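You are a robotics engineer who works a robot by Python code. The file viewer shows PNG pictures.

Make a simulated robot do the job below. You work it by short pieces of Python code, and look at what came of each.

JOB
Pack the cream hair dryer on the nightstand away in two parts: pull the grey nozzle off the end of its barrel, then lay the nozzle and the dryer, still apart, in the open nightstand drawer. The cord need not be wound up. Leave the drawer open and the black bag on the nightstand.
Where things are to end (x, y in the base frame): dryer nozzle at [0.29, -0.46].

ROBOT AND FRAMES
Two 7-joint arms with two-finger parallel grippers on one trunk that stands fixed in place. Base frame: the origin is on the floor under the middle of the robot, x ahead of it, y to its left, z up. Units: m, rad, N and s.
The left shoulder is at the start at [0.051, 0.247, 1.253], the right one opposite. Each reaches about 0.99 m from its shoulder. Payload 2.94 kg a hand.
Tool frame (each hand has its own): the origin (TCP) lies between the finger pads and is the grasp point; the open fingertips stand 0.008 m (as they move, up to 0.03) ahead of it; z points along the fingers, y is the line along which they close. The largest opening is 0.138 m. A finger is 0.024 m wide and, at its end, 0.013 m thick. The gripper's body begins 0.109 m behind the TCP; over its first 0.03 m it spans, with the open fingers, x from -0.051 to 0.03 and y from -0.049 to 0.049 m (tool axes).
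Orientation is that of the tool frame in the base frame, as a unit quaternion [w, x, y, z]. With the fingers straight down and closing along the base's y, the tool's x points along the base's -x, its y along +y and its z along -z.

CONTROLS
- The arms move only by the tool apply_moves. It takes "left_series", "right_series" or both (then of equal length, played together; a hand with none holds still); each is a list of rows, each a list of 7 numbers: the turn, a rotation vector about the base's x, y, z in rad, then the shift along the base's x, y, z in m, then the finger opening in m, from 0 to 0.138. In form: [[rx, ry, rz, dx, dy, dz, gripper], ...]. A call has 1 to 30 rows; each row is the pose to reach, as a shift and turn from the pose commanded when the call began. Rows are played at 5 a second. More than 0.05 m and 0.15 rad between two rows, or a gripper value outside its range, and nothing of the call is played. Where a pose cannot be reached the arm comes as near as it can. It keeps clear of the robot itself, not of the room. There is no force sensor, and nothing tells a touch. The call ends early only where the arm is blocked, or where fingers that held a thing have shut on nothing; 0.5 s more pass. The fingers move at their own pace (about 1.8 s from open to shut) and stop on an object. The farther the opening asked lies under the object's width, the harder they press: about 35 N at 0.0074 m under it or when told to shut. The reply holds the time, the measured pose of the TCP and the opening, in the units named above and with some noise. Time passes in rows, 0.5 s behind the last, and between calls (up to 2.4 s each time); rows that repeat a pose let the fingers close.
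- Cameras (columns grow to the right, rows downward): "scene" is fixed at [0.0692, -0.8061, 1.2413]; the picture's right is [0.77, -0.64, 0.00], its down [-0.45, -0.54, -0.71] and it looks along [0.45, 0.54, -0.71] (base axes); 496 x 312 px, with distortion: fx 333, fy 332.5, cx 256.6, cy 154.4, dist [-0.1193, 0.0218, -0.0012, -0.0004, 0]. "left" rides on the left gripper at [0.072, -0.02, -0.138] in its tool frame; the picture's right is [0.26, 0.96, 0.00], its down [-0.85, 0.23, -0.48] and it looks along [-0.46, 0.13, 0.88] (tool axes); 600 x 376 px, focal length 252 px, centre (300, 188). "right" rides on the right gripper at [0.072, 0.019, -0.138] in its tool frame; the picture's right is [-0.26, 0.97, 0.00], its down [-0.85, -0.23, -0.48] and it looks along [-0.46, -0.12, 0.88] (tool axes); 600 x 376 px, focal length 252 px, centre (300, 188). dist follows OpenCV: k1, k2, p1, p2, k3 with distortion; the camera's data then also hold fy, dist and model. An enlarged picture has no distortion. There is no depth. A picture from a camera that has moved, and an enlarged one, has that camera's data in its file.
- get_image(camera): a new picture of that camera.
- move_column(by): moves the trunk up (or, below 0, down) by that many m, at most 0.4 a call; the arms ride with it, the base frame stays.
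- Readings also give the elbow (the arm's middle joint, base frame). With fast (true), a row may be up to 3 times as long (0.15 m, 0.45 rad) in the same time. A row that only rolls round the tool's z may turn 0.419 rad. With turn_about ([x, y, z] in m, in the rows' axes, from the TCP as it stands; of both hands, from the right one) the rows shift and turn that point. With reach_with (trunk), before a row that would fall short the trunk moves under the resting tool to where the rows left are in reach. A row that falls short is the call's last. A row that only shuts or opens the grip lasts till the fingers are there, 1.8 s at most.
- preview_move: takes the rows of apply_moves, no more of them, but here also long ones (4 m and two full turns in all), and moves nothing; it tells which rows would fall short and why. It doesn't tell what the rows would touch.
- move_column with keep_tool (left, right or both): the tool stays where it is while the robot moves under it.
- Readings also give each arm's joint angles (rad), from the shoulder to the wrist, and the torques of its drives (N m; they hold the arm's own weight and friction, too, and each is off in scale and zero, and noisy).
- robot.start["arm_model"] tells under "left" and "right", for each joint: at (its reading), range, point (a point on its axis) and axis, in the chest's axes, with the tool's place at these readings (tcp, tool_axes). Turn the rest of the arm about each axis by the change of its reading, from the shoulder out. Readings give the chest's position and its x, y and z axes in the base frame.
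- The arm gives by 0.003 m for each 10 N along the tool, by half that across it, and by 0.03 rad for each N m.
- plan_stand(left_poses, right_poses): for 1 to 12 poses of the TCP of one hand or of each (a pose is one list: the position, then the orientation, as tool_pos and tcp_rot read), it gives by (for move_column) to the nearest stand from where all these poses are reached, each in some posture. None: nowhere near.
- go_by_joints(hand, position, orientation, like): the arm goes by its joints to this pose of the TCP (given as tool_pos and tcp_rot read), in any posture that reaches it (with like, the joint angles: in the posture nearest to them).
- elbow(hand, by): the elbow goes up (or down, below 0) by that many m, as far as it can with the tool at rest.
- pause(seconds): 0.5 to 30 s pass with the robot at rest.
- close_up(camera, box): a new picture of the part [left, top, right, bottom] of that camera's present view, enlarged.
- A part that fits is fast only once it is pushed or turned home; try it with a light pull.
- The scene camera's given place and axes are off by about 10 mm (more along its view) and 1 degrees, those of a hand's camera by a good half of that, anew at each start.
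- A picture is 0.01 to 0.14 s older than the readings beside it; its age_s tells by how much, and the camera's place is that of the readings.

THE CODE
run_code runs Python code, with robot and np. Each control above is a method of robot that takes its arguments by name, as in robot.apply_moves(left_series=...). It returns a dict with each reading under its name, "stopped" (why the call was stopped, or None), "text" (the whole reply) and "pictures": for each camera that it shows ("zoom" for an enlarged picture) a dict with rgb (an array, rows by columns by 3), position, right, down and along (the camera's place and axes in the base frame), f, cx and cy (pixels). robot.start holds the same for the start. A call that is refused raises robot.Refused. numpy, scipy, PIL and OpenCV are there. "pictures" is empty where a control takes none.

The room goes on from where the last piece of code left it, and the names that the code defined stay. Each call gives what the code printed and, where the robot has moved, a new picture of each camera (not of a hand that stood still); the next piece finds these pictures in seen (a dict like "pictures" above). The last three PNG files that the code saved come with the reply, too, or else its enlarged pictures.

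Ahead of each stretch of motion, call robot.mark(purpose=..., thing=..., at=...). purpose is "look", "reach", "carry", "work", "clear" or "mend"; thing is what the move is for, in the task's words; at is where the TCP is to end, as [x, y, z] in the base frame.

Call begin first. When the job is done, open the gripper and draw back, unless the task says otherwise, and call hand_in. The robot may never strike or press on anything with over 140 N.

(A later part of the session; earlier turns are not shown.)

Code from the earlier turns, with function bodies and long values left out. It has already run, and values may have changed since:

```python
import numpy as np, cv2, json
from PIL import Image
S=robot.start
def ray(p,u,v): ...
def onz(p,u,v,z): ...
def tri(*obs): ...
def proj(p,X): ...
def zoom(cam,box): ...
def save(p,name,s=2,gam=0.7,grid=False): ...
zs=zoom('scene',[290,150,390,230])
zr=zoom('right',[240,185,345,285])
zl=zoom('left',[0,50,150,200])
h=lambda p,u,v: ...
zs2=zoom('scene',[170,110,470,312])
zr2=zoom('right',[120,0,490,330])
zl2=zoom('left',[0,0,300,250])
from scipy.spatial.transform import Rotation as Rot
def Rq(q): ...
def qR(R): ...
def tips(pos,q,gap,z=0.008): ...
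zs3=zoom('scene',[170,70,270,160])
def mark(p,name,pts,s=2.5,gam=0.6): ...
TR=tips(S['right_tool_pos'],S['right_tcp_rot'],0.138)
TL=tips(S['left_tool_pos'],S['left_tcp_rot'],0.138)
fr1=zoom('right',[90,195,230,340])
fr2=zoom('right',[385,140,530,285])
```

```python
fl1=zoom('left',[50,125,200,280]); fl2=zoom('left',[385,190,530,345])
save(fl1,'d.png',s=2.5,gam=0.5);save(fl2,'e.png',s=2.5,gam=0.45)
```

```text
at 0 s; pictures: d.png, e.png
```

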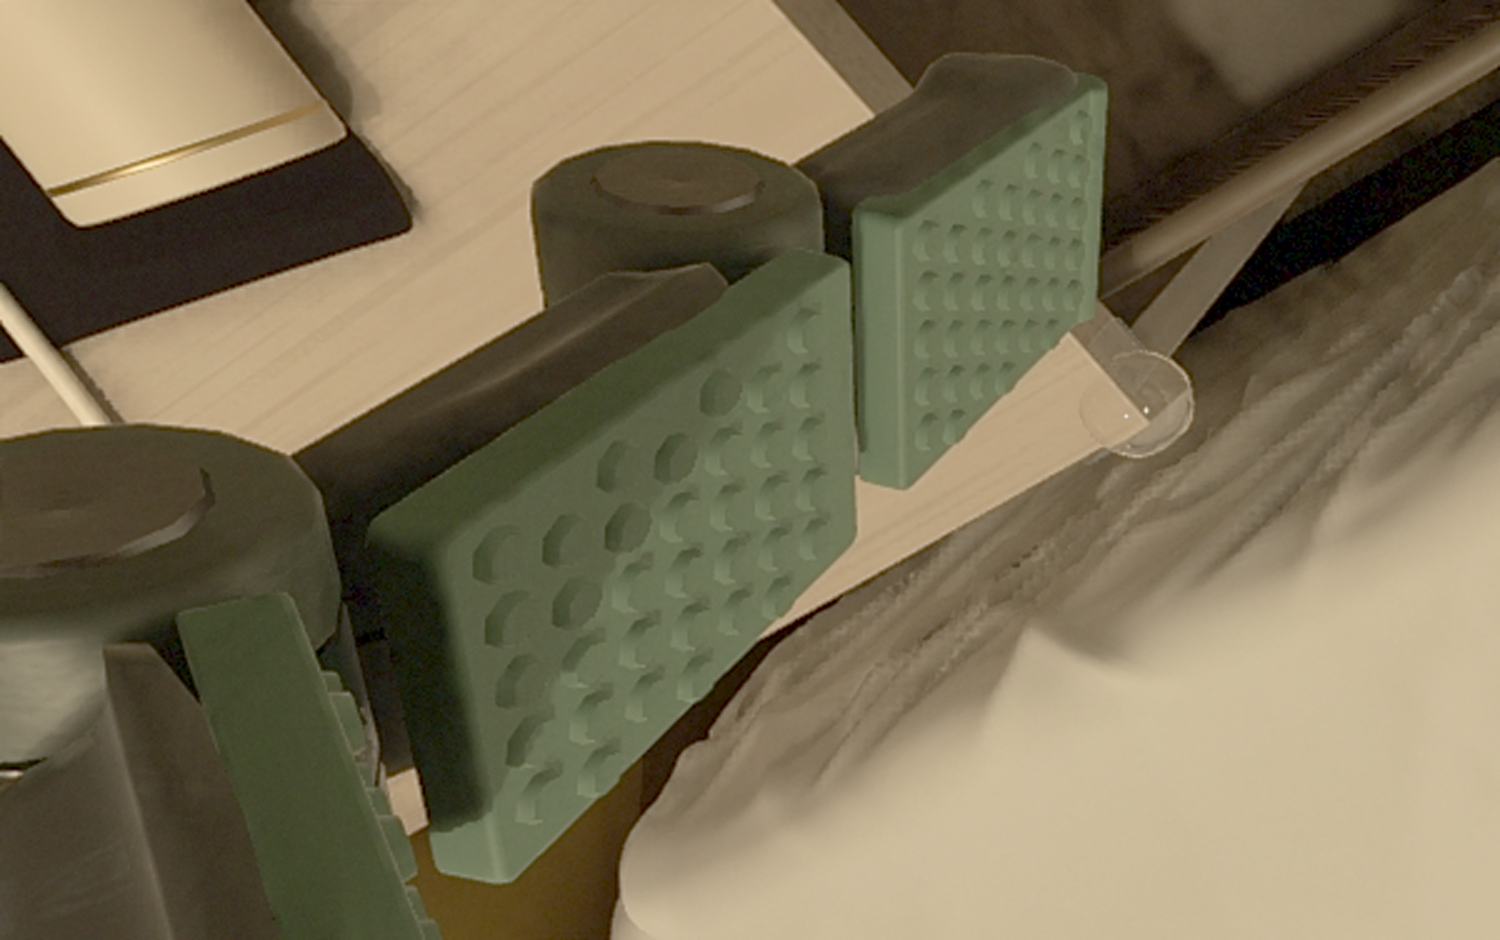

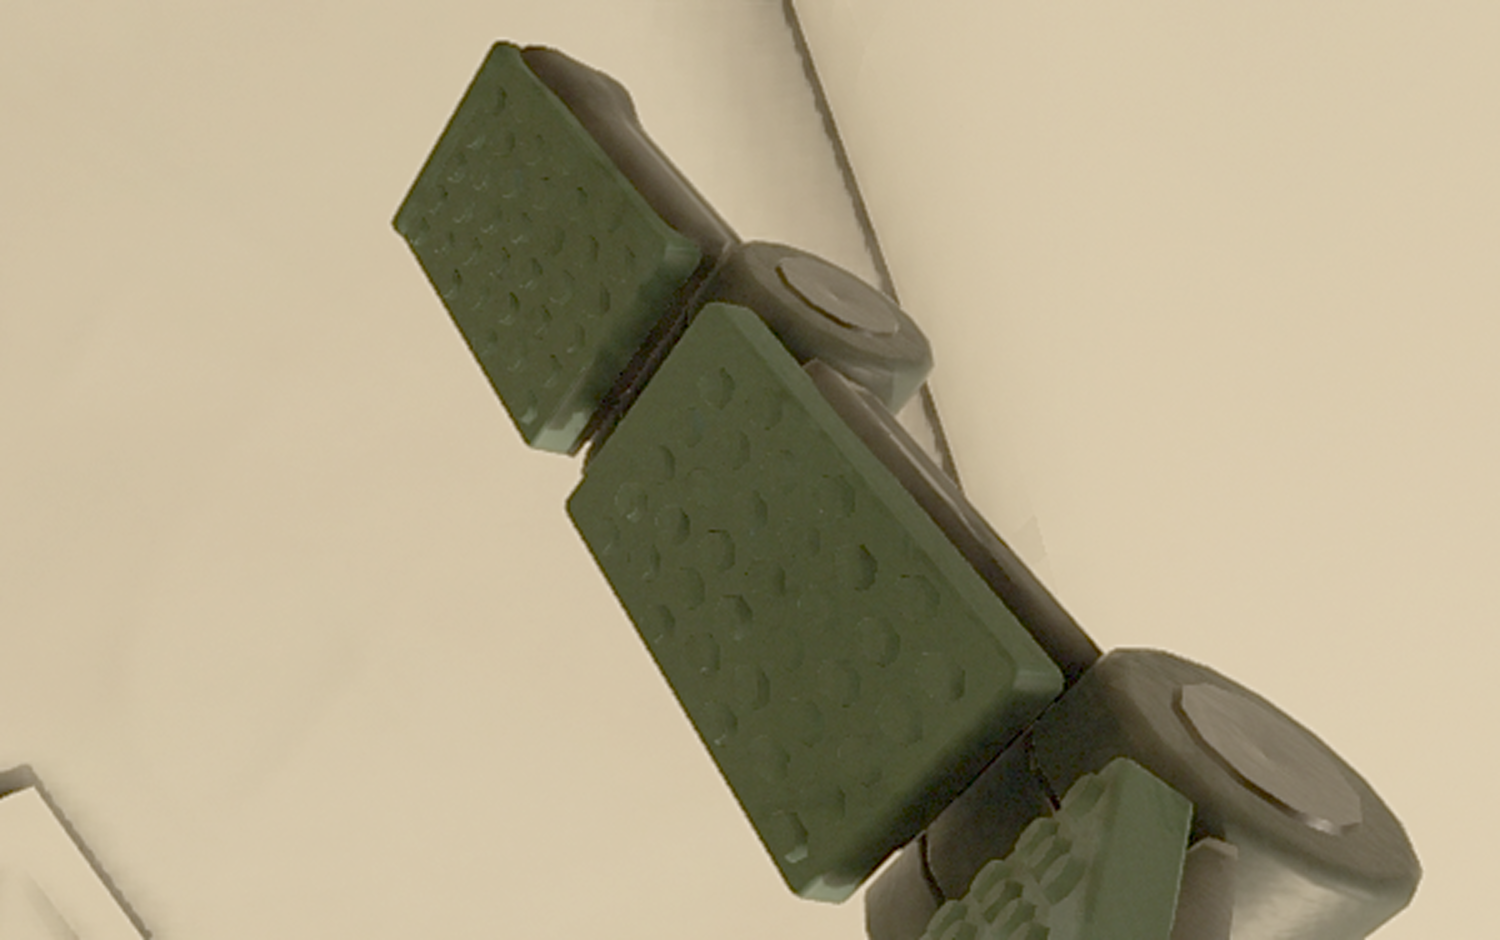

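```python
from scipy.optimize import least_squares
def px(u,s): return (u+0.5)/s   # continuous pixel coordinates (edge origin)
CAL={'scene':np.zeros(6),'left':np.zeros(6),'right':np.zeros(6)}
def corr(p,cam,cal=None):
    c=CAL[cam] if cal is None else cal
    R=np.stack([p['right'],p['down'],p['along']],1).astype(float)
    U,_,Vt=np.linalg.svd(R);R=U@Vt
    R2=R@Rot.from_rotvec(c[3:]).as_matrix()
    q=dict(p);q['position']=np.array(p['position'])+R@c[:3];q['right'],q['down'],q['along']=R2.T
    return q
FO=[] # cam,pic,u,v,feature,sx,sy,hand pose,sigma
poseR=(np.array(S['right_tool_pos']),Rq(S['right_tcp_rot']));poseL=(np.array(S['left_tool_pos']),Rq(S['left_tcp_rot']))
def fo(cam,p,pose,sy,L,s=2.5,sig=5):
    for f,sx,u,v in L: FO.append((cam,p,px(u,s),px(v,s),f,sx,sy,pose,sig/s))
fo('right',fr1,poseR,-1,[('tip',1,968,80),('tip',-1,1064,256),('db',-1,938,467),('mb',-1,713,880),('c1',1,659,322),('c2',1,310,743)])
fo('right',fr2,poseR,1,[('tip',1,377,112),('tip',-1,393,328),('db',1,540,255),('db',-1,550,500),('mb',1,870,575),('c1',1,733,226),('c2',1,1170,547)])
fo('left',fl1,poseL,-1,[('tip',1,1106,88),('tip',-1,1093,318),('db',1,900,222),('db',-1,905,488),('mb',1,440,548),('mb',-1,510,882),('c1',1,680,181),('c2',1,55,505)])
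fo('left',fl2,poseL,1,[('tip',1,497,43),('tip',-1,393,223),('db',1,665,250),('db',-1,528,445),('mb',1,1018,680),('mb',-1,797,895),('c1',1,840,295),('c2',1,1270,755)])
fo('scene',zs3,poseR,1,[('tip',1,400,389),('tip',-1,485,349),('db',1,378,268),('db',-1,466,231),('mb',1,349,112),('mb',-1,441,74),('c1',1,338,232),('c2',1,310,72)],sig=4)
fo('scene',zs3,poseR,-1,[('c1',1,798,607),('c2',1,793,444)],sig=4)
F0={'tip':[0.012,0.069,0.008],'db':[0.012,0.069,-0.025],'mb':[0.012,0.069,-0.06],'c1':[0.015,0.078,-0.027],'c2':[0.015,0.08,-0.067]}
WO=[]
def wo(name,*obs):
    for cam,p,u,v,s in obs: WO.append((name,cam,p,px(u,s),px(v,s),max(2.0/s,p['f']*0.0012)))
wo('A',('scene',zs3,1081,508,2.5),('right',fr2,562,591,2.5),('left',fl1,1148,424,2.5))
wo('B',('scene',zs2,852,96,2.5),('right',zr2,835,918,2.5))
wo('C',('scene',zs2,384,716,2.5),('right',zr2,398,279,2.5))
wo('D',('scene',zs2,1068,775,2.5),('right',fr1,564,326,2.5))
wo('Fo',('scene',zs3,584,580,2.5),('right',fr2,897,82,2.5),('left',zl2,1010,501,2.5))
wo('Fi',('scene',zs3,629,583,2.5),('right',fr2,853,128,2.5),('left',zl2,980,517,2.5))
wo('Gi',('scene',zs2,101,675,2.5),('right',zr2,558,4,2.5))
wo('bag1',('scene',zs2,545,519,2.5),('right',zr2,540,501,2.5))
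wo('bag2',('left',zl,346,565,2),('right',zr,918,462,2))
wo('dot',('scene',zs,492,235,2),('right',zr,592,537,2))
wo('l2',('scene',zs,643,355,2),('right',zr,405,565,2))
wo('l0',('scene',zs,596,332,2),('right',zr,447,545,2))
def BA(verbose=True):
    names=sorted(set(o[0] for o in WO)); fn=list(F0)
    X0=[tri(*[(corr(o[2],o[1]),o[3],o[4]) for o in WO if o[0]==n])[0] for n in names]
    x0=np.concatenate([CAL['scene'],CAL['left'],CAL['right'],np.ravel([F0[f] for f in fn]),np.ravel(X0)])
    def un(x):
        cal={'scene':x[:6],'left':x[6:12],'right':x[12:18]}
        F={f:x[18+3*i:21+3*i] for i,f in enumerate(fn)};k=18+3*len(fn)
        return cal,F,{n:x[k+3*i:k+3*i+3] for i,n in enumerate(names)}
    def res(x):
        cal,F,W=un(x);r=[]
        cache={}
        def cp(p,cam):
            if id(p) not in cache: cache[id(p)]=corr(p,cam,cal[cam])
            return cache[id(p)]
        for cam,p,u,v,f,sx,sy,pose,sig in FO:
            X=pose[0]+pose[1]@(F[f]*[sx,sy,1]); r+=list((proj(cp(p,cam),X)[0]-[u,v])/sig)
        for n,cam,p,u,v,sig in WO: r+=list((proj(cp(p,cam),W[n])[0]-[u,v])/sig)
        r+=list(cal['scene']/[.008,.008,.015,.012,.012,.012])+list(cal['left']/([.005]*3+[.008]*3))+list(cal['right']/([.005]*3+[.008]*3))
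        r+=list((F['tip']-F0['tip'])/[.0007,.0007,.001])
        r+=[(W[n][2]-W['A'][2])/.001 for n in 'BCD']+[(W['Fo'][2]-W['Fi'][2])/.001,(W['Gi'][2]-W['Fi'][2])/.001]
        r+=list((W['A']+W['D']-W['B']-W['C'])[:2]/.001)+[np.dot(W['B']-W['A'],W['C']-W['A'])/.0005]
        return np.array(r)
    s=least_squares(res,x0,x_scale=0.01,loss='soft_l1',f_scale=2)
    cal,F,W=un(s.x);CAL.update(cal)
    cov=np.linalg.inv(s.jac.T@s.jac);sd=un(np.sqrt(np.diag(cov)))
    if verbose:
        np.set_printoptions(precision=4,suppress=True,linewidth=150)
        print('rms',np.sqrt(np.mean(s.fun**2)),'max',np.abs(s.fun).max(),np.abs(s.fun).argmax(),2*len(FO))
        for c in cal: print(c,cal[c],sd[0][c])
        for f in F: print(f,F[f])
        for n in W: print(n,W[n],sd[2][n])
    return F,W
F,W=BA()
print(np.linalg.norm(W['A']-W['B']),np.linalg.norm(W['A']-W['C']),np.degrees(np.arctan2(*(W['A']-W['C'])[1::-1])))
```

```text
rms 0.47162210702949425 max 2.70227690570473 140 78
scene [-0.0053 -0.0033 -0.0088  0.0124  0.0035  0.0084] [0.0019 0.0018 0.0045 0.003  0.0033 0.0022]
left [-0.0002 -0.0058  0.0135 -0.0045  0.0022 -0.002 ] [0.0006 0.0007 0.0014 0.0039 0.0038 0.0016]
right [ 0.0024 -0.011  -0.0031  0.0073  0.0024  0.0001] [0.0005 0.0007 0.0015 0.0029 0.003  0.0014]
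tip [0.0118 0.0687 0.0076]
db [ 0.0116  0.0703 -0.0238]
mb [ 0.0114  0.0711 -0.0638]
c1 [ 0.0135  0.0821 -0.0284]
c2 [ 0.0134  0.0832 -0.068 ]
A [ 0.6717 -0.1763  0.5196] [0.0027 0.0014 0.0029]
B [ 0.9515 -0.4572  0.5194] [0.0041 0.0029 0.003 ]
C [ 0.248  -0.599   0.5197] [0.0015 0.0022 0.0029]
D [ 0.5276 -0.8798  0.5193] [0.0019 0.0043 0.0028]
Fi [ 0.5269 -0.0641  0.4885] [0.0022 0.0014 0.0031]
Fo [ 0.514  -0.0509  0.4884] [0.0021 0.0014 0.0031]
Gi [ 0.1356 -0.4537  0.4884] [0.002  0.0014 0.0032]
bag1 [ 0.4167 -0.5721  0.5184] [0.002  0.0022 0.0039]
bag2 [ 0.6558 -0.3995  0.5255] [0.0032 0.0016 0.0034]
dot [ 0.6238 -0.4986  0.5639] [0.0028 0.0019 0.0033]
l0 [ 0.6254 -0.5464  0.5527] [0.0027 0.0022 0.0033]
l2 [ 0.6317 -0.5626  0.5505] [0.0027 0.0023 0.0033]
0.39645758249085933 0.5984984485480113 44.93010581362467
at 0 s; pictures: none, as the robot has not moved
```

```python
U=np.array([1,1,0])/2**.5; V=np.array([1,-1,0])/2**.5; Z=np.array([0,0,1.])
def uv(X): X=np.asarray(X);return np.stack([X@U,X@V,X@Z],-1).round(4)
def xy(u,v,z): return u*U+v*V+z*Z
for n in W: print(n,uv(W[n]))
print('goal',uv([.29,-.46,0]))
cs=lambda p:corr(p,'scene');cr=lambda p:corr(p,'right');cl=lambda p:corr(p,'left')
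def ortho(p,z,ur=(-.35,.45),vr=(.3,1.05),res=1300,gam=0.65):
    us=np.arange(ur[1],ur[0],-1/res);vs=np.arange(vr[1],vr[0],-1/res)
    uu,vv=np.meshgrid(us,vs)
    P=uu.reshape(-1,1)*U+vv.reshape(-1,1)*V+z*Z
    m=proj(p,P).reshape(len(vs),len(us),2).astype(np.float32)-.5
    im=cv2.remap((255*(p['rgb']/255.)**gam).astype(np.uint8),m[...,0],m[...,1],cv2.INTER_CUBIC)
    for a in np.arange(-.5,.6,.05):
        x=int((ur[1]-a)*res);cv2.line(im,(x,0),(x,im.shape[0]),(0,150,150),1);cv2.putText(im,f'{a:.2f}',(x+2,12),0,.4,(0,255,255),1)
    for a in np.arange(.2,1.2,.05):
        y=int((vr[1]-a)*res);cv2.line(im,(0,y),(im.shape[1],y),(0,150,150),1);cv2.putText(im,f'{a:.2f}',(2,y-2),0,.4,(0,255,255),1)
    return im
Image.fromarray(ortho(cs(zs2),.525)).save('a.png');Image.fromarray(ortho(cr(zr2),.525)).save('b.png')
# barrel: fit a cone-ish cylinder to silhouette points
sil=[(cs(zs),2,[(274,140),(241,270),(208,405),(441,172),(412,282),(385,365),(361,445)]),
     (cr(zr),2,[(527,133),(700,268),(862,394),(412,285),(580,431),(735,556)]),
     (cl(zl),2,[(3,118),(140,292),(270,457),(8,488),(45,530)])]
def resb(x):
    p0=xy(0,x[0],x[1]);d=xy(1,x[2],x[3]);d/=np.linalg.norm(d);r=[]
    for p,s,L in sil:
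        for u,v in L:
            o,e=ray(p,px(u,s),px(v,s));n=np.cross(d,e);n/=np.linalg.norm(n)
            t=np.linalg.lstsq(np.stack([d,-e],1),o-p0,rcond=None)[0][0]
            r.append(abs((o-p0)@n)-x[4]-x[5]*t)
    return r
sb=least_squares(resb,[.72,.55,.1,0,.03,0]);print(sb.x,np.round(sb.fun,4))
print('tipL',uv(tri((cs(zs),189/2,497/2),(cr(zr),428/2,81/2))[0]),'tipR',uv(tri((cs(zs),330/2,541/2),(cr(zr),321/2,187/2))[0]))
print('cord exit',uv(tri((cs(zs),795/2,405/2),(cr(zr),290/2,645/2))[0]),'switch',uv(tri((cs(zs),588/2,352/2),(cr(zr),443/2,517/2))[0]))
for z in(.30,.33,.35,.37):
    print(z,'floor corner bed side',uv(onz(cs(zs2),260/2.5,238/2.5,z)),uv(onz(cs(zs2),410/2.5,247/2.5,z)),'R',uv(onz(cr(zr2),622/2.5,78/2.5,z)),uv(onz(cr(zr2),537/2.5,280/2.5,z)),uv(onz(cr(zr2),1090/2.5,392/2.5,z)),'front',uv(onz(cs(zs2),176/2.5,665/2.5,z)))
```

```text
A [0.3503 0.5996 0.5196]
B [0.3495 0.9961 0.5194]
C [-0.2482  0.5989  0.5197]
D [-0.2491  0.9952  0.5193]
Fi [0.3272 0.4179 0.4885]
Fo [0.3274 0.3994 0.4884]
Gi [-0.2249  0.4167  0.4884]
bag1 [-0.1099  0.6992  0.5184]
bag2 [0.1812 0.7463 0.5255]
dot [0.0886 0.7937 0.5639]
l0 [0.0558 0.8286 0.5527]
l2 [0.0488 0.8445 0.5505]
goal [-0.1202  0.5303  0.    ]
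[0.7154 0.5481 0.2582 0.0253 0.0265 0.033 ] [ 0.0003  0.0002 -0.0004 -0.0001  0.0009 -0.     -0.0003  0.0005  0.0003  0.0002 -0.0005  0.0007 -0.0003 -0.0003 -0.0004 -0.0005  0.0001 -0.0007]
tipL [-0.0239  0.6843  0.5499] tipR [-0.0345  0.7316  0.5463]
cord exit [0.0314 0.8936 0.5504] switch [0.0525 0.8263 0.5448]
0.3 floor corner bed side [0.3248 0.4269 0.3   ] [0.3244 0.5889 0.3   ] R [-0.2067  0.43    0.3   ] [-0.2059  0.6122  0.3   ] [0.3122 0.4359 0.3   ] front [-0.1375  0.4264  0.3   ]
0.33 floor corner bed side [0.298  0.4328 0.33  ] [0.2975 0.5897 0.33  ] R [-0.202  0.43   0.33 ] [-0.2013  0.6044  0.33  ] [0.2945 0.4356 0.33  ] front [-0.1498  0.4323  0.33  ]
0.35 floor corner bed side [0.2801 0.4368 0.35  ] [0.2796 0.5902 0.35  ] R [-0.199   0.4301  0.35  ] [-0.1983  0.5992  0.35  ] [0.2827 0.4355 0.35  ] front [-0.1579  0.4362  0.35  ]
0.37 floor corner bed side [0.2622 0.4407 0.37  ] [0.2617 0.5907 0.37  ] R [-0.1959  0.4301  0.37  ] [-0.1952  0.594   0.37  ] [0.2709 0.4354 0.37  ] front [-0.1661  0.4402  0.37  ]
at 0 s; pictures: a.png, b.png
```

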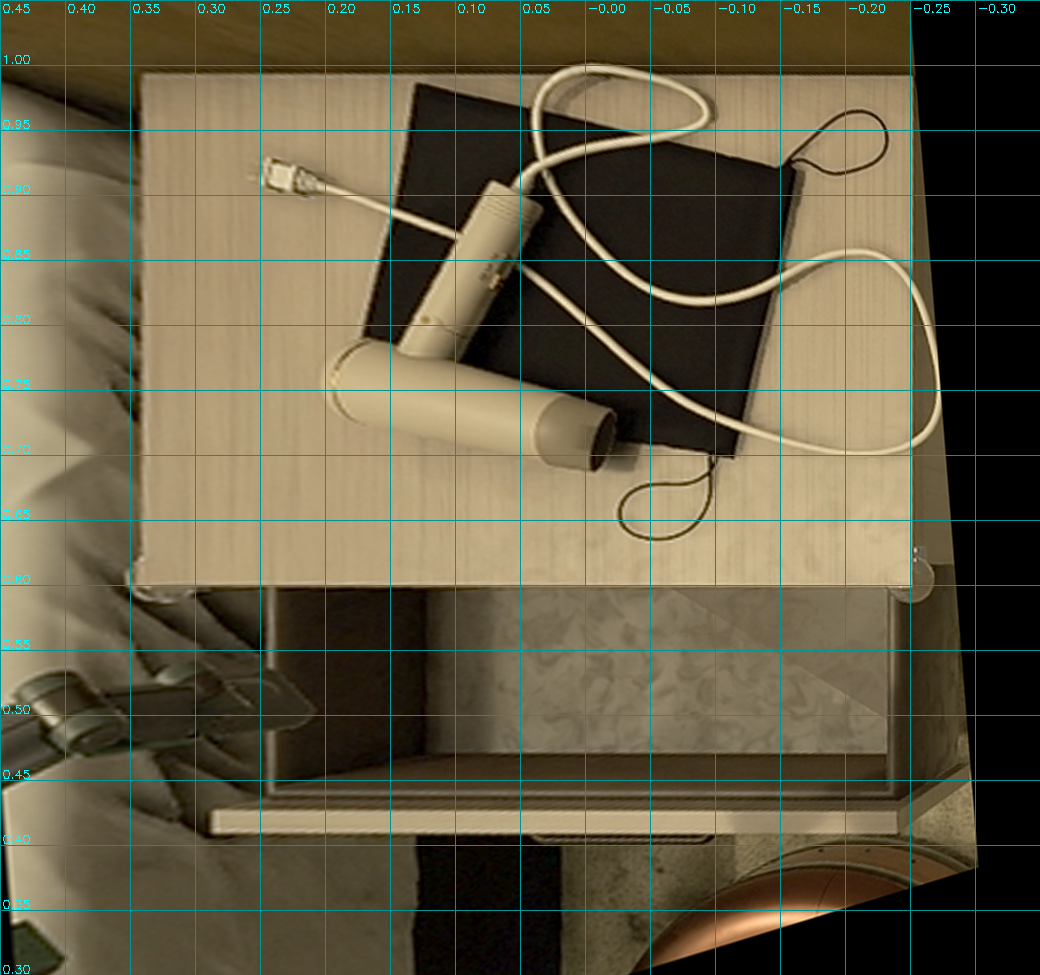

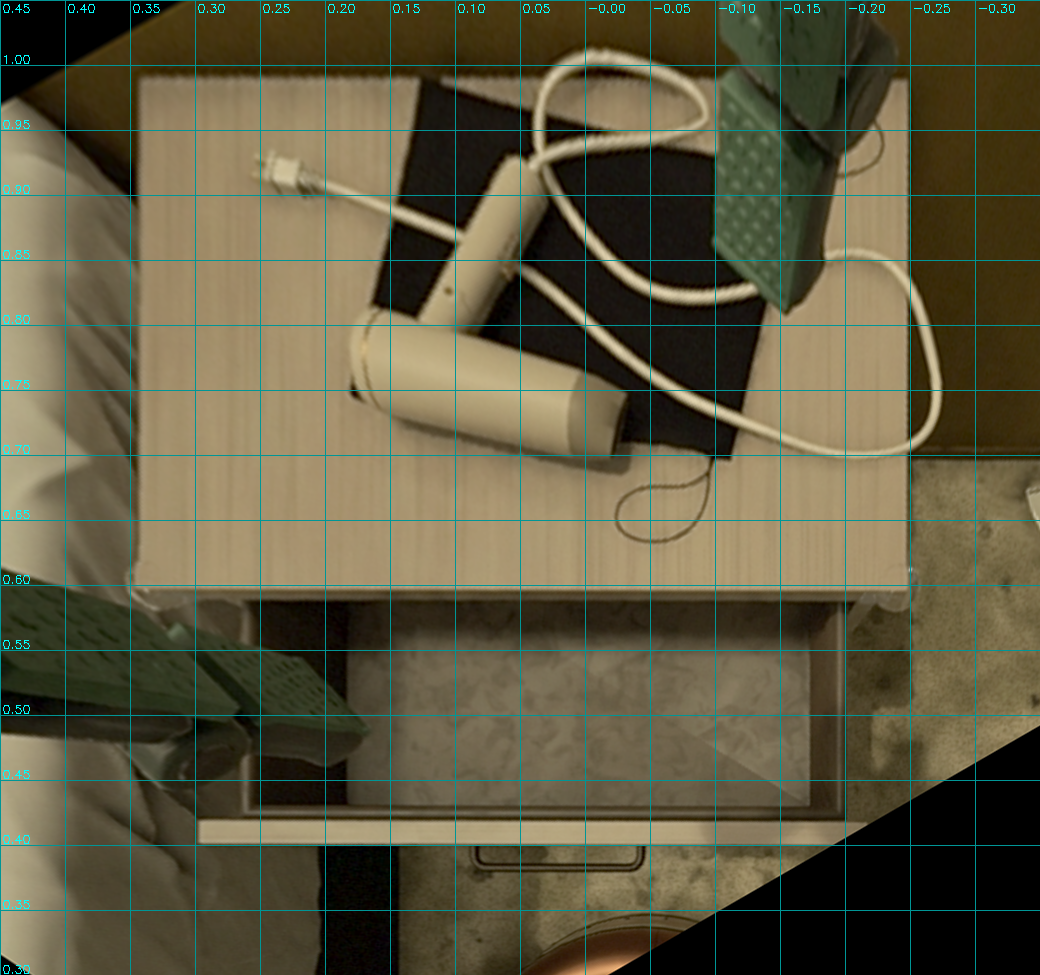

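```python
P0=xy(0,sb.x[0],sb.x[1]); A=xy(1,sb.x[2],sb.x[3]);A/=np.linalg.norm(A)
N=np.cross(A,Z);N/=np.linalg.norm(N); UP=np.cross(N,A)
def st(X): X=np.asarray(X)-P0;return np.stack([X@A,X@N,X@UP],-1).round(4)
print(P0,A,N,UP)
def oncone(p,u,v):
    o,d=ray(p,u,v);ts=np.arange(.2,1.3,.0002);X=o+ts[:,None]*d;q=st(X)
    e=np.hypot(q[:,1],q[:,2])-(sb.x[4]+sb.x[5]*q[:,0]);i=np.argmax(e<0) if (e<0).any() else e.argmin();return q[i]
print('seam',oncone(cs(zs),255/2,398/2),oncone(cs(zs),320/2,414/2),oncone(cr(zr),495/2,195/2),oncone(cr(zr),450/2,248/2))
print('gold',oncone(cs(zs),355/2,96/2),oncone(cr(zr),835/2,520/2),oncone(cl(zl),130/2,511/2))
print('rear',oncone(cs(zs),355/2,79/2),oncone(cr(zr),852/2,540/2),oncone(cl(zl),150/2,541/2))
print('junction',oncone(cs(zs),428/2,192/2),oncone(cs(zs),412/2,280/2),oncone(cr(zr),594/2,443/2),oncone(cr(zr),688/2,517/2))
for nm,L,p in(('s',[(432,191),(803,358),(770,442),(412,282)],cs(zs)),('r',[(688,519),(335,678),(293,590),(594,443)],cr(zr))):
    print(nm,[st(onz(p,u/2,v/2,.549)) for u,v in L])
print('dot',st(W['dot']))
def frame(z,x):
    z=np.array(z,float);z/=np.linalg.norm(z);x=np.array(x,float);x=x-z*(x@z);x/=np.linalg.norm(x)
    return np.stack([x,np.cross(z,x),z],1)
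def pose(p,R): return [float(a) for a in p]+qR(R)
d2r=np.radians
for s_ in(.06,.14):
  for tn in(0,15,30,45):
    for ta in(0,25):
        z=-Z+np.tan(d2r(tn))*N-np.tan(d2r(ta))*A
        r=robot.plan_stand(left_poses=[pose(P0+s_*A+.01*Z,frame(z,A))])
        print(s_,tn,ta,r['text'][:200])
```

```text
[ 0.5058 -0.5058  0.5481] [0.8612 0.5077 0.0245] [ 0.5079 -0.8614  0.    ] [-0.0211 -0.0125  0.9997]
seam [ 0.0001 -0.0105  0.0243] [0.0009 0.0114 0.0239] [ 0.0005 -0.0188  0.0185] [ 0.0004 -0.0018  0.0263]
gold [ 0.141  -0.0053  0.0307] [ 0.1414 -0.012   0.0288] [ 0.1421 -0.0163  0.0266]
rear [ 0.1497 -0.007   0.0305] [ 0.1499 -0.0107  0.0294] [ 0.1523 -0.0157  0.0272]
junction [0.1203 0.0282 0.0116] [ 0.0898  0.0299 -0.0028] [0.0797 0.0256 0.0155] [0.1167 0.0237 0.019 ]
s [array([ 0.134 ,  0.0294, -0.0024]), array([ 0.0975,  0.1659, -0.0015]), array([ 0.0565,  0.1578, -0.0005]), array([ 0.0876,  0.0301, -0.0013])]
r [array([ 0.1307,  0.0378, -0.0023]), array([ 0.0964,  0.1678, -0.0015]), array([ 0.0617,  0.1472, -0.0007]), array([ 0.0888,  0.0362, -0.0013])]
dot [0.1057 0.0537 0.0132]
0.06 0 0 by: None
0.06 0 25 by: None
0.06 15 0 by: None
0.06 15 25 by: None
0.06 30 0 by: -0.4
0.06 30 25 by: -0.4
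0.06 45 0 by: -0.4
0.06 45 25 by: -0.4
0.14 0 0 by: None
0.14 0 25 by: None
0.14 15 0 by: None
0.14 15 25 by: None
0.14 30 0 by: -0.4
0.14 30 25 by: None
0.14 45 0 by: -0.4
0.14 45 25 by: -0.4
at 0 s; pictures: scene
```

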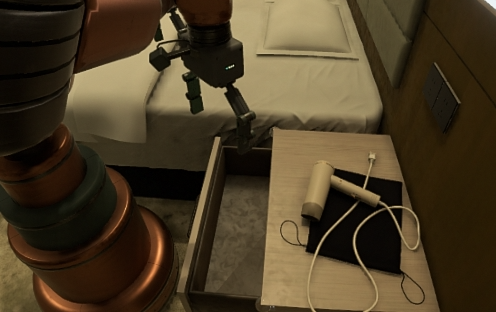

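```python
G=np.array([.29,-.46,.365])
for tv in(0,10,15,20,30):
    row=[]
    for tu in(0,15,30,45):
        z=-Z+np.tan(d2r(tv))*V-np.tan(d2r(tu))*U
        o=[]
        for xd in(-V,V,U,-U):
            r=robot.plan_stand(left_poses=[pose(G,frame(z,xd))]);o.append(r.get('by'))
        row.append((tu,o))
    print(tv,row)
for s_ in(.06,):
    for xd in(A,-A):
        r=robot.plan_stand(right_poses=[pose(P0+s_*A+.01*Z,frame(-Z,xd))]);print(r['text'])
for xd in(V,-V):
    r=robot.plan_stand(right_poses=[pose(xy(.2,.51,.365),frame(-Z,xd))]);print(r['text'])
```

```text
0 [(0, [None, None, None, None]), (15, [None, None, None, None]), (30, [None, None, None, None]), (45, [None, None, None, None])]
10 [(0, [None, None, None, None]), (15, [None, None, None, None]), (30, [None, None, None, None]), (45, [None, None, None, None])]
15 [(0, [None, None, None, None]), (15, [None, None, None, None]), (30, [None, None, None, None]), (45, [None, None, None, None])]
20 [(0, [None, None, None, None]), (15, [None, None, None, None]), (30, [None, None, None, None]), (45, [-0.4, -0.4, -0.4, -0.4])]
30 [(0, [None, None, None, None]), (15, [None, None, None, None]), (30, [-0.4, -0.4, -0.4, -0.4]), (45, [-0.4, -0.4, -0.4, -0.4])]
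by: -0.2
by: -0.2
by: -0.2
by: -0.2
at 0 s; pictures: scene
```

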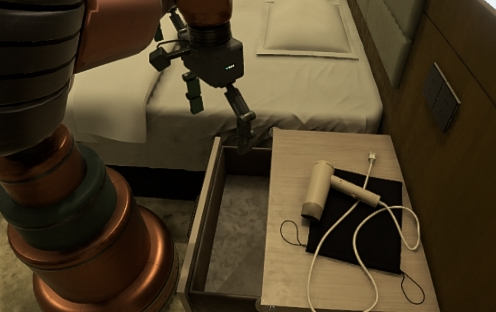

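```python
import time
t0=time.time()
def okL(p,R): return robot.plan_stand(left_poses=[pose(p,R)]).get('by')
for s_ in(.045,.065,.14):
  for ta in(-15,0,10,20):
    lo,hi=10,50
    for _ in range(5):
        tn=(lo+hi)/2
        z0=-Z*np.cos(d2r(tn))+N*np.sin(d2r(tn)); z=z0*np.cos(d2r(ta))-A*np.sin(d2r(ta))
        if okL(P0+s_*A-0.02*z,frame(z,A)) is None: lo=tn
        else: hi=tn
    print(s_,ta,hi)
print(time.time()-t0)
AM=S['arm_model']
def fk(hand,q,cp,cR):
    m=AM[hand];R=np.eye(3);t=np.zeros(3);pts=[]
    for i in range(7):
        p=np.array(m['point'][i]);a=np.array(m['axis'][i]);a=a/np.linalg.norm(a)
        pts.append(R@p+t)
        Ri=Rot.from_rotvec(a*(q[i]-m['at'][i])).as_matrix()
        t=R@(p-Ri@p)+t;R=R@Ri
    pts.append(R@np.array(m['tcp'])+t)
    return np.array(pts)@cR.T+cp, cR@R@np.array(m['tool_axes']).T
cp=np.array(S['chest position']);cR=np.array(S['chest axes']).T
for hnd in('left','right'):
    pts,R=fk(hnd,S[hnd+'_joint angles'],cp,cR);print(pts,R,np.linalg.norm(np.diff(pts,axis=0),axis=1))
save(zoom('scene',[0,0,300,312]),'a.png',s=2.5,gam=.55)
```

```text
0.045 -15 28.75
0.045 0 25.0
0.045 10 25.0
0.045 20 26.25
0.065 -15 27.5
0.065 0 25.0
0.065 10 25.0
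0.065 20 26.25
0.14 -15 25.0
0.14 0 23.75
0.14 10 25.0
0.14 20 28.75
7.318331480026245
[[ 0.0384  0.1741  1.2485]
 [ 0.053   0.2465  1.2529]
 [ 0.1221  0.2694  1.1673]
 [ 0.2973  0.2944  0.9716]
 [ 0.3361  0.1894  0.9983]
 [ 0.4332 -0.0109  1.0981]
 [ 0.4331 -0.0109  1.0432]
 [ 0.4332 -0.0106  0.8412]] [[-1.     -0.0009  0.0004]
 [-0.0009  1.      0.0013]
 [-0.0004  0.0013 -1.    ]] [0.074  0.1124 0.2639 0.1151 0.244  0.055  0.202 ]
[[ 0.0385 -0.1757  1.2485]
 [ 0.0369 -0.2497  1.2487]
 [ 0.0333 -0.3617  1.2416]
 [ 0.0531 -0.6231  1.2105]
 [ 0.1356 -0.5526  1.1723]
 [ 0.3183 -0.4     1.1193]
 [ 0.3184 -0.4     1.0643]
 [ 0.3185 -0.4006  0.8623]] [[-1.     -0.003   0.0007]
 [-0.0029  1.     -0.0023]
 [-0.0006 -0.0023 -1.    ]] [0.074  0.1123 0.264  0.115  0.2439 0.055  0.202 ]
at 0 s; pictures: scene, a.png
```

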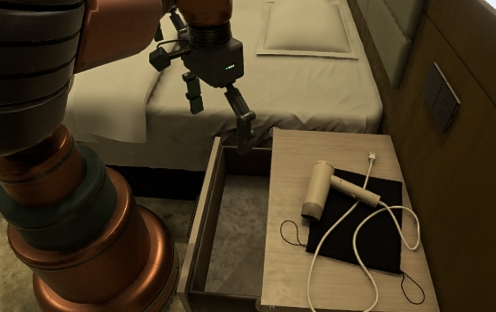

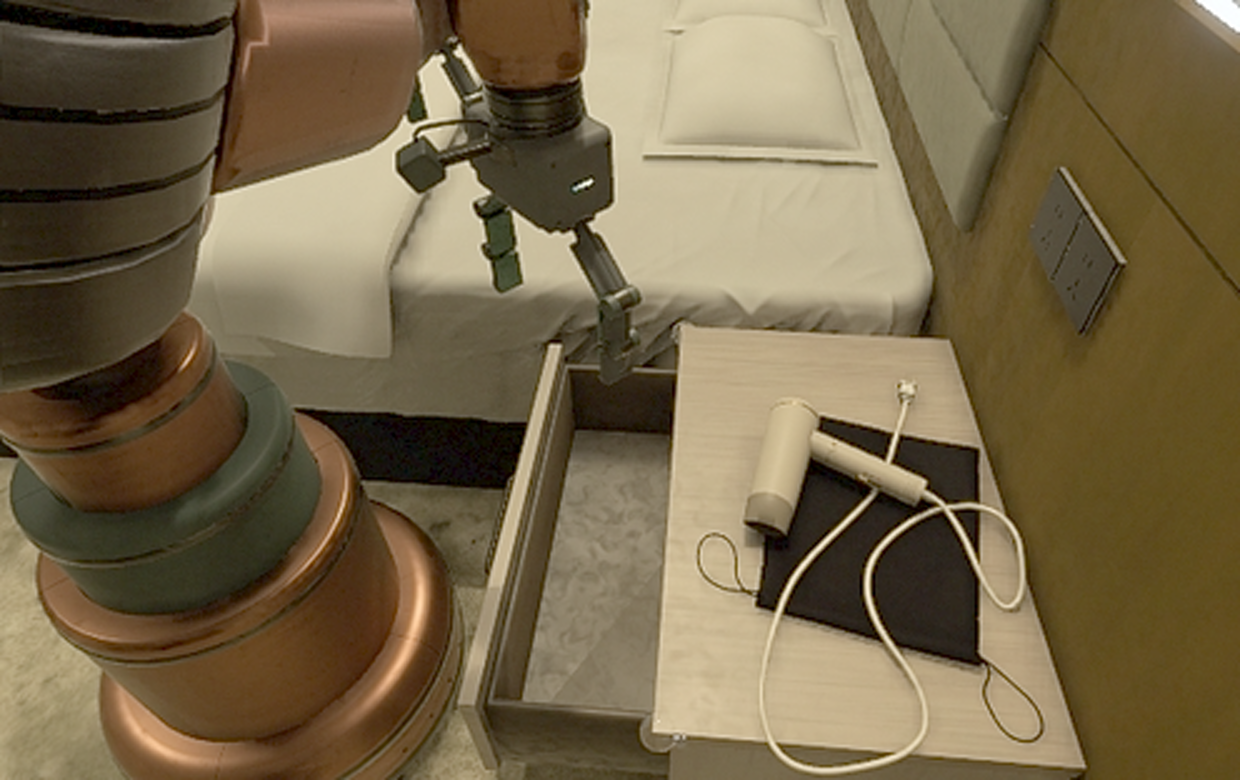

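```python
zg=zoom('scene',[140,10,260,100])
def tool2base(ps,L): return np.array(L)@ps[1].T+ps[0]
camR=poseR[1].T@(cr(S['pictures']['right'])['position']-poseR[0]);camL=poseL[1].T@(cl(S['pictures']['left'])['position']-poseL[0])
print(camR,camL)
def drawlines(im,p,segs,s,col=(255,0,0)):
    for a,b in segs:
        q=proj(p,np.linspace(a,b,8))*s
        if np.abs(q).max()<1e5: cv2.polylines(im,[np.round(q-.5).astype(np.int32)],False,col,1,cv2.LINE_AA)
def boxsegs(lo,hi,T=lambda x:x):
    import itertools
    C=[np.array(c) for c in itertools.product(*zip(lo,hi))]
    return [(T(a),T(b)) for i,a in enumerate(C) for b in C[i+1:] if (a!=b).sum()==1]
im=save(zg,'a.png',s=2.5,gam=.5)
T=lambda x:poseR[0]+poseR[1]@x
drawlines(im,cs(zg),boxsegs([-.051,-.049,-.139],[.03,.049,-.109],T),2.5)
pr=S['pictures']['right'];Rc=np.stack([pr['right'],pr['down'],pr['along']],1)
drawlines(im,cs(zg),boxsegs([-.021,-.021,-.023],[.021,.021,0],lambda x:pr['position']+Rc@x),2.5,(0,255,255))
drawlines(im,cs(zg),[(T(np.array([0,0,0.])),T(np.array([0,0,-.257])))],2.5,(0,255,0))
Image.fromarray(im).save('a.png')
zd=zoom('scene',[190,125,290,190]);save(zd,'b.png',s=2.5,gam=.5)
```

```text
[ 0.0815  0.0242 -0.1366] [ 0.0687 -0.0194 -0.1236]
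at 0 s; pictures: a.png, b.png
```

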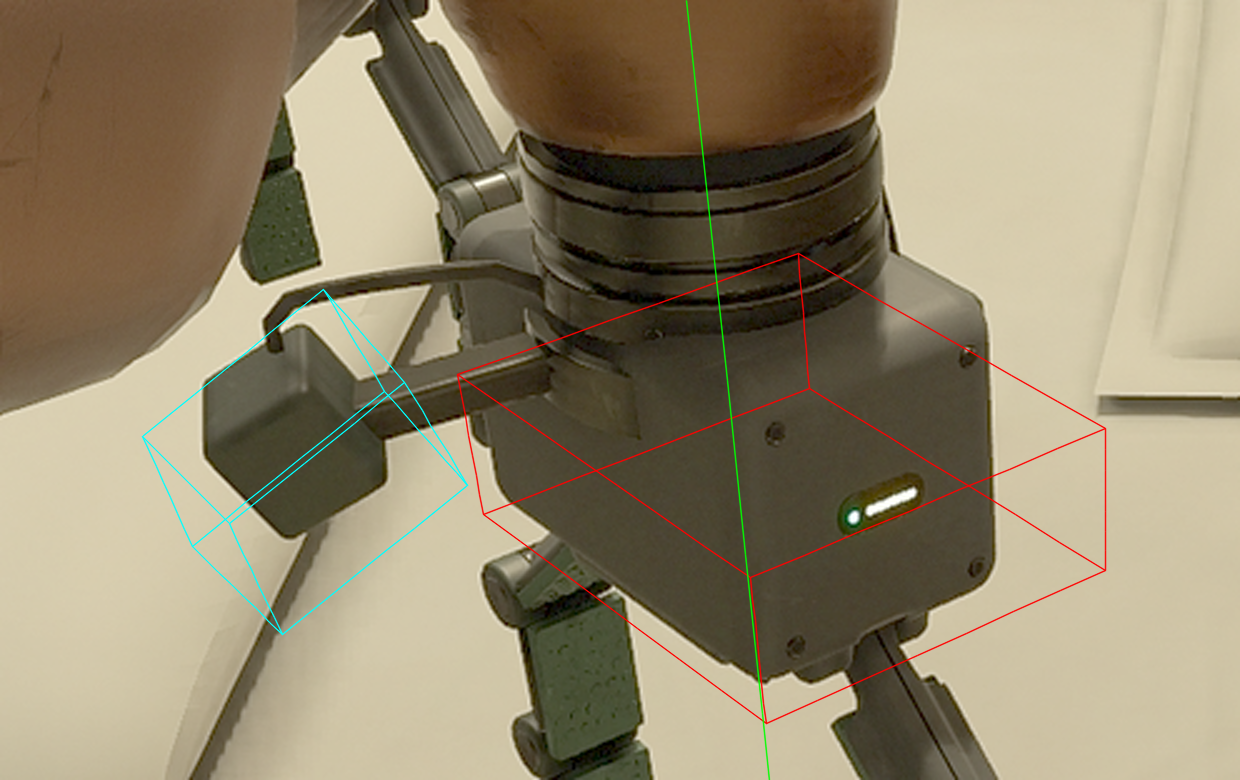

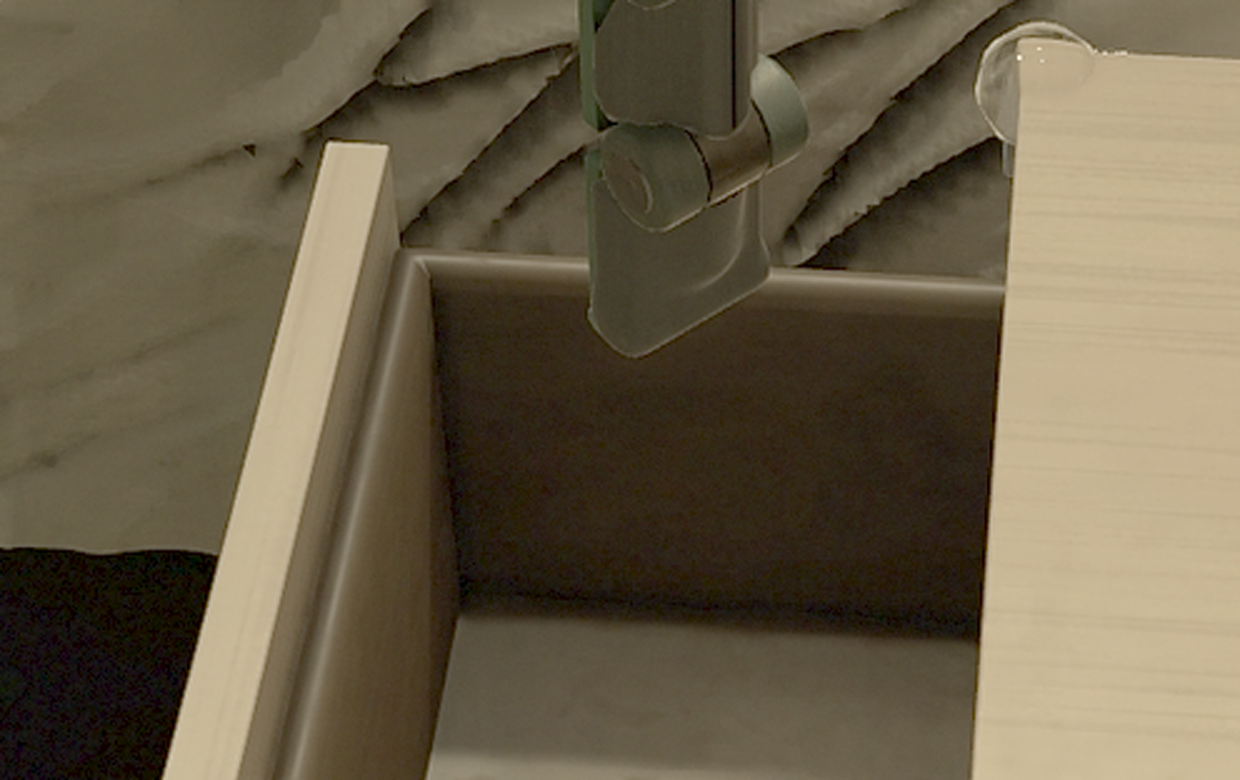

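```python
from scipy.spatial.transform import Slerp, RotationSpline
from scipy.interpolate import CubicSpline, PchipInterpolator
def onplane(p,u,v,n,c):
    o,d=ray(p,u,v);return o+d*(c-o@n)/(d@n)
print('box top inner corner',uv(onplane(cs(zd),430/2.5,268/2.5,U,.302)),uv(tri((cs(zd),402/2.5,248/2.5),(cr(fr2),775/2.5,80/2.5))[0]))
CMD={h_:(np.array(S[h_+'_tool_pos']),Rq(S[h_+'_tcp_rot']),0.138) for h_ in('left','right')}
LAST=S
def sync(r,hands=('left','right')):
    for h_ in hands: CMD[h_]=(np.array(r[h_+'_tool_pos']),Rq(r[h_+'_tcp_rot']),CMD[h_][2])
def rows(hand,traj):
    p0,R0,_=CMD[hand]
    return [[float(a) for a in np.r_[Rot.from_matrix(R@R0.T).as_rotvec(),p-p0,g]] for p,R,g in traj]
def ease(n,a=0.25):
    t=(np.arange(400)+.5)/400;v=np.minimum(1,np.minimum(t,1-t)/a);v=np.sin(v*np.pi/2);s=np.r_[0,np.cumsum(v)];s/=s[-1]
    return np.interp(np.arange(1,n+1)/n,np.linspace(0,1,401),s)
def path(keys,n,w=None):
    P=np.array([k[0] for k in keys]);Rs=Rot.from_matrix(np.array([k[1] for k in keys]));g=np.array([k[2] for k in keys])
    if w is None: w=np.maximum(np.linalg.norm(np.diff(P,axis=0),axis=1)/.05,(Rs[1:]*Rs[:-1].inv()).magnitude()/.15)+1e-3
    t=np.r_[0,np.cumsum(w)];t=t/t[-1];s=ease(n)
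    rv=(Rs*Rs[0].inv()).as_rotvec()
    Pp=PchipInterpolator(t,np.c_[P@U,P@V,P@Z])(s);rr=PchipInterpolator(t,rv)(s);gg=np.interp(s,t,g)
    return [(xy(*Pp[i]),(Rot.from_rotvec(rr[i])*Rs[0]).as_matrix(),float(gg[i])) for i in range(n)]
def steps(hand,traj):
    T=[CMD[hand]]+list(traj)
    return max(np.linalg.norm(b[0]-a[0]) for a,b in zip(T,T[1:])),max(Rot.from_matrix(b[1]@a[1].T).magnitude() for a,b in zip(T,T[1:]))
def kw(left,right):
    k={}
    if left is not None:k['left_series']=rows('left',left)
    if right is not None:k['right_series']=rows('right',right)
    return k
def prev(left=None,right=None):
    for h_,t in(('left',left),('right',right)):
        if t is not None: print(h_,len(t),np.round(steps(h_,t),3))
    r=robot.preview_move(**kw(left,right));print(r['text']);return r
def go(left=None,right=None,**k):
    global LAST
    r=robot.apply_moves(**kw(left,right),**k);LAST=r;print(r['text'])
    for h_,t in(('left',left),('right',right)):
        if t is not None:
            CMD[h_]=t[-1]
            print(h_,'err',np.array(r[h_+'_tool_pos'])-t[-1][0],Rot.from_matrix(Rq(r[h_+'_tcp_rot'])@t[-1][1].T).as_rotvec())
    if r['stopped']: print('STOPPED',r['stopped'])
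    return r
tn=27;zL=-UP*np.cos(d2r(tn))+N*np.sin(d2r(tn));RL=frame(zL,-A);gL=P0+.060*A-.02*zL
th=55;zR=-UP*np.cos(d2r(th))+A*np.sin(d2r(th));RR=frame(zR,-A-UP);gR=P0-.018*A-.02*zR
print(gL,gR,RL,RR)
wL=np.array([.505,-.31,.735]);wR=gR-.11*zR+.02*Z
tl=path([CMD['left'],(wL,RL,.074)],14);tr=path([CMD['right'],(wR,RR,.074)],14)
r=prev(tl,tr)
print(robot.plan_stand(left_poses=[pose(wL,RL),pose(gL,RL)],right_poses=[pose(wR,RR),pose(gR,RR)])['text'])
```

```text
box top inner corner [0.302  0.4314 0.4646] [0.3176 0.4192 0.4563]
[ 0.5525 -0.4678  0.5674] [ 0.476  -0.5234  0.5588] [[-0.8612 -0.4429  0.2494]
 [-0.5077  0.7732 -0.38  ]
 [-0.0245 -0.4539 -0.8907]] [[-0.4767 -0.5079  0.7176]
 [-0.281   0.8614  0.423 ]
 [-0.833   0.     -0.5533]]
left 14 [0.029 0.061]
right 14 [0.025 0.097]
every row is in reach
by: -0.4
at 0 s; pictures: scene
```

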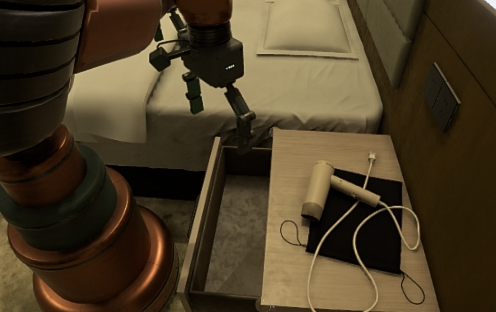

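```python
robot.mark(purpose='reach',thing='hair dryer (left hand) and its grey nozzle (right hand)',at=[float(a) for a in gL])
r=go(tl,tr)
r1=r
```

```text
time: 3.5
left_tool_pos: [0.5043, -0.3106, 0.7332]
left_tcp_rot: [0.071, -0.25, 0.94, -0.221]
left_finger_gap: 0.0748
left_joint angles: [0.827, -0.222, -1.154, 1.091, 0.454, -1.098, 1.892]
left_joint torques: [17.28, -9.94, 3.96, 9.83, -1.25, 0.9, -0.4]
left_elbow: [0.2775, 0.1079, 0.9883]
right_tool_pos: [0.3978, -0.5713, 0.6408]
right_tcp_rot: [0.456, -0.234, 0.85, 0.125]
right_finger_gap: 0.0748
right_joint angles: [0.059, 1.218, -1.206, 1.201, 0.717, 0.719, 0.307]
right_joint torques: [5.12, 24.19, 5.95, -0.76, -0.11, 1.14, 0.12]
right_elbow: [0.0567, -0.5899, 1.094]
left joints allow a turn about the tool's z of: [6.283, -0.349]
right joints allow a turn about the tool's z of: [2.967, -4.014]
trunk travel left (down, up): [-0.42, 0.314]
chest position: [0.0189, -0.0016, 1.2492]
chest axes: [[0.9989, 0.0001, -0.0471], [-0.0001, 1.0, 0.0006], [0.0471, -0.0006, 0.9989]]
left err [-0.0007 -0.0006 -0.0018] [ 0.002   0.003  -0.0073]
right err [ 0.0007 -0.0013  0.0012] [-0.0007 -0.0005  0.0041]
at 4 s; pictures: scene, right, left
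```

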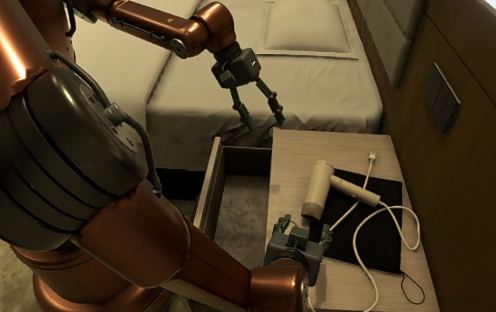

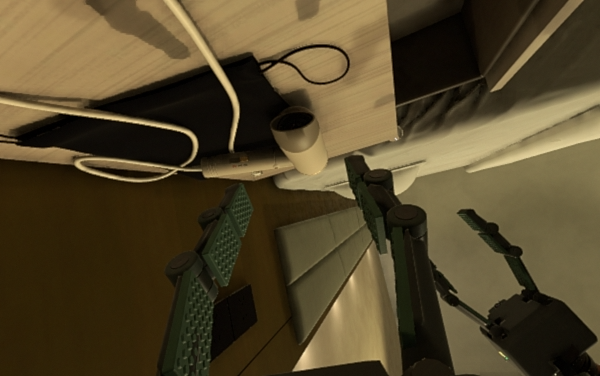

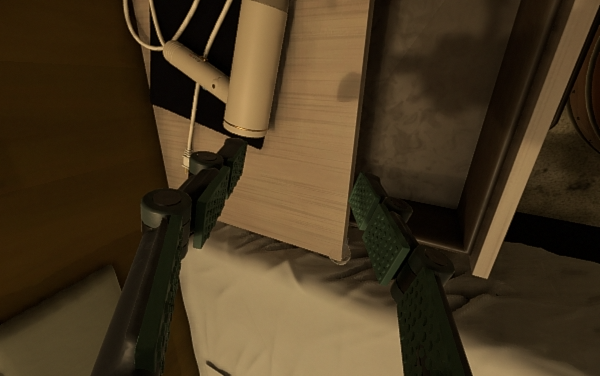

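```python
l1a=zoom('left',[130,0,330,160]);l1b=zoom('left',[320,160,520,300]);r1a=zoom('right',[190,45,410,190])
r1b=zoom('right',[370,10,580,150]);r1c=zoom('right',[255,95,345,185]);s1a=zoom('scene',[205,50,300,140])
save(l1a,'a.png',s=2.5,gam=.6);save(l1b,'b.png',s=2.5,gam=.5);save(r1a,'c.png',s=2.5,gam=.6)
```

```text
at 4 s; pictures: a.png, b.png, c.png
```

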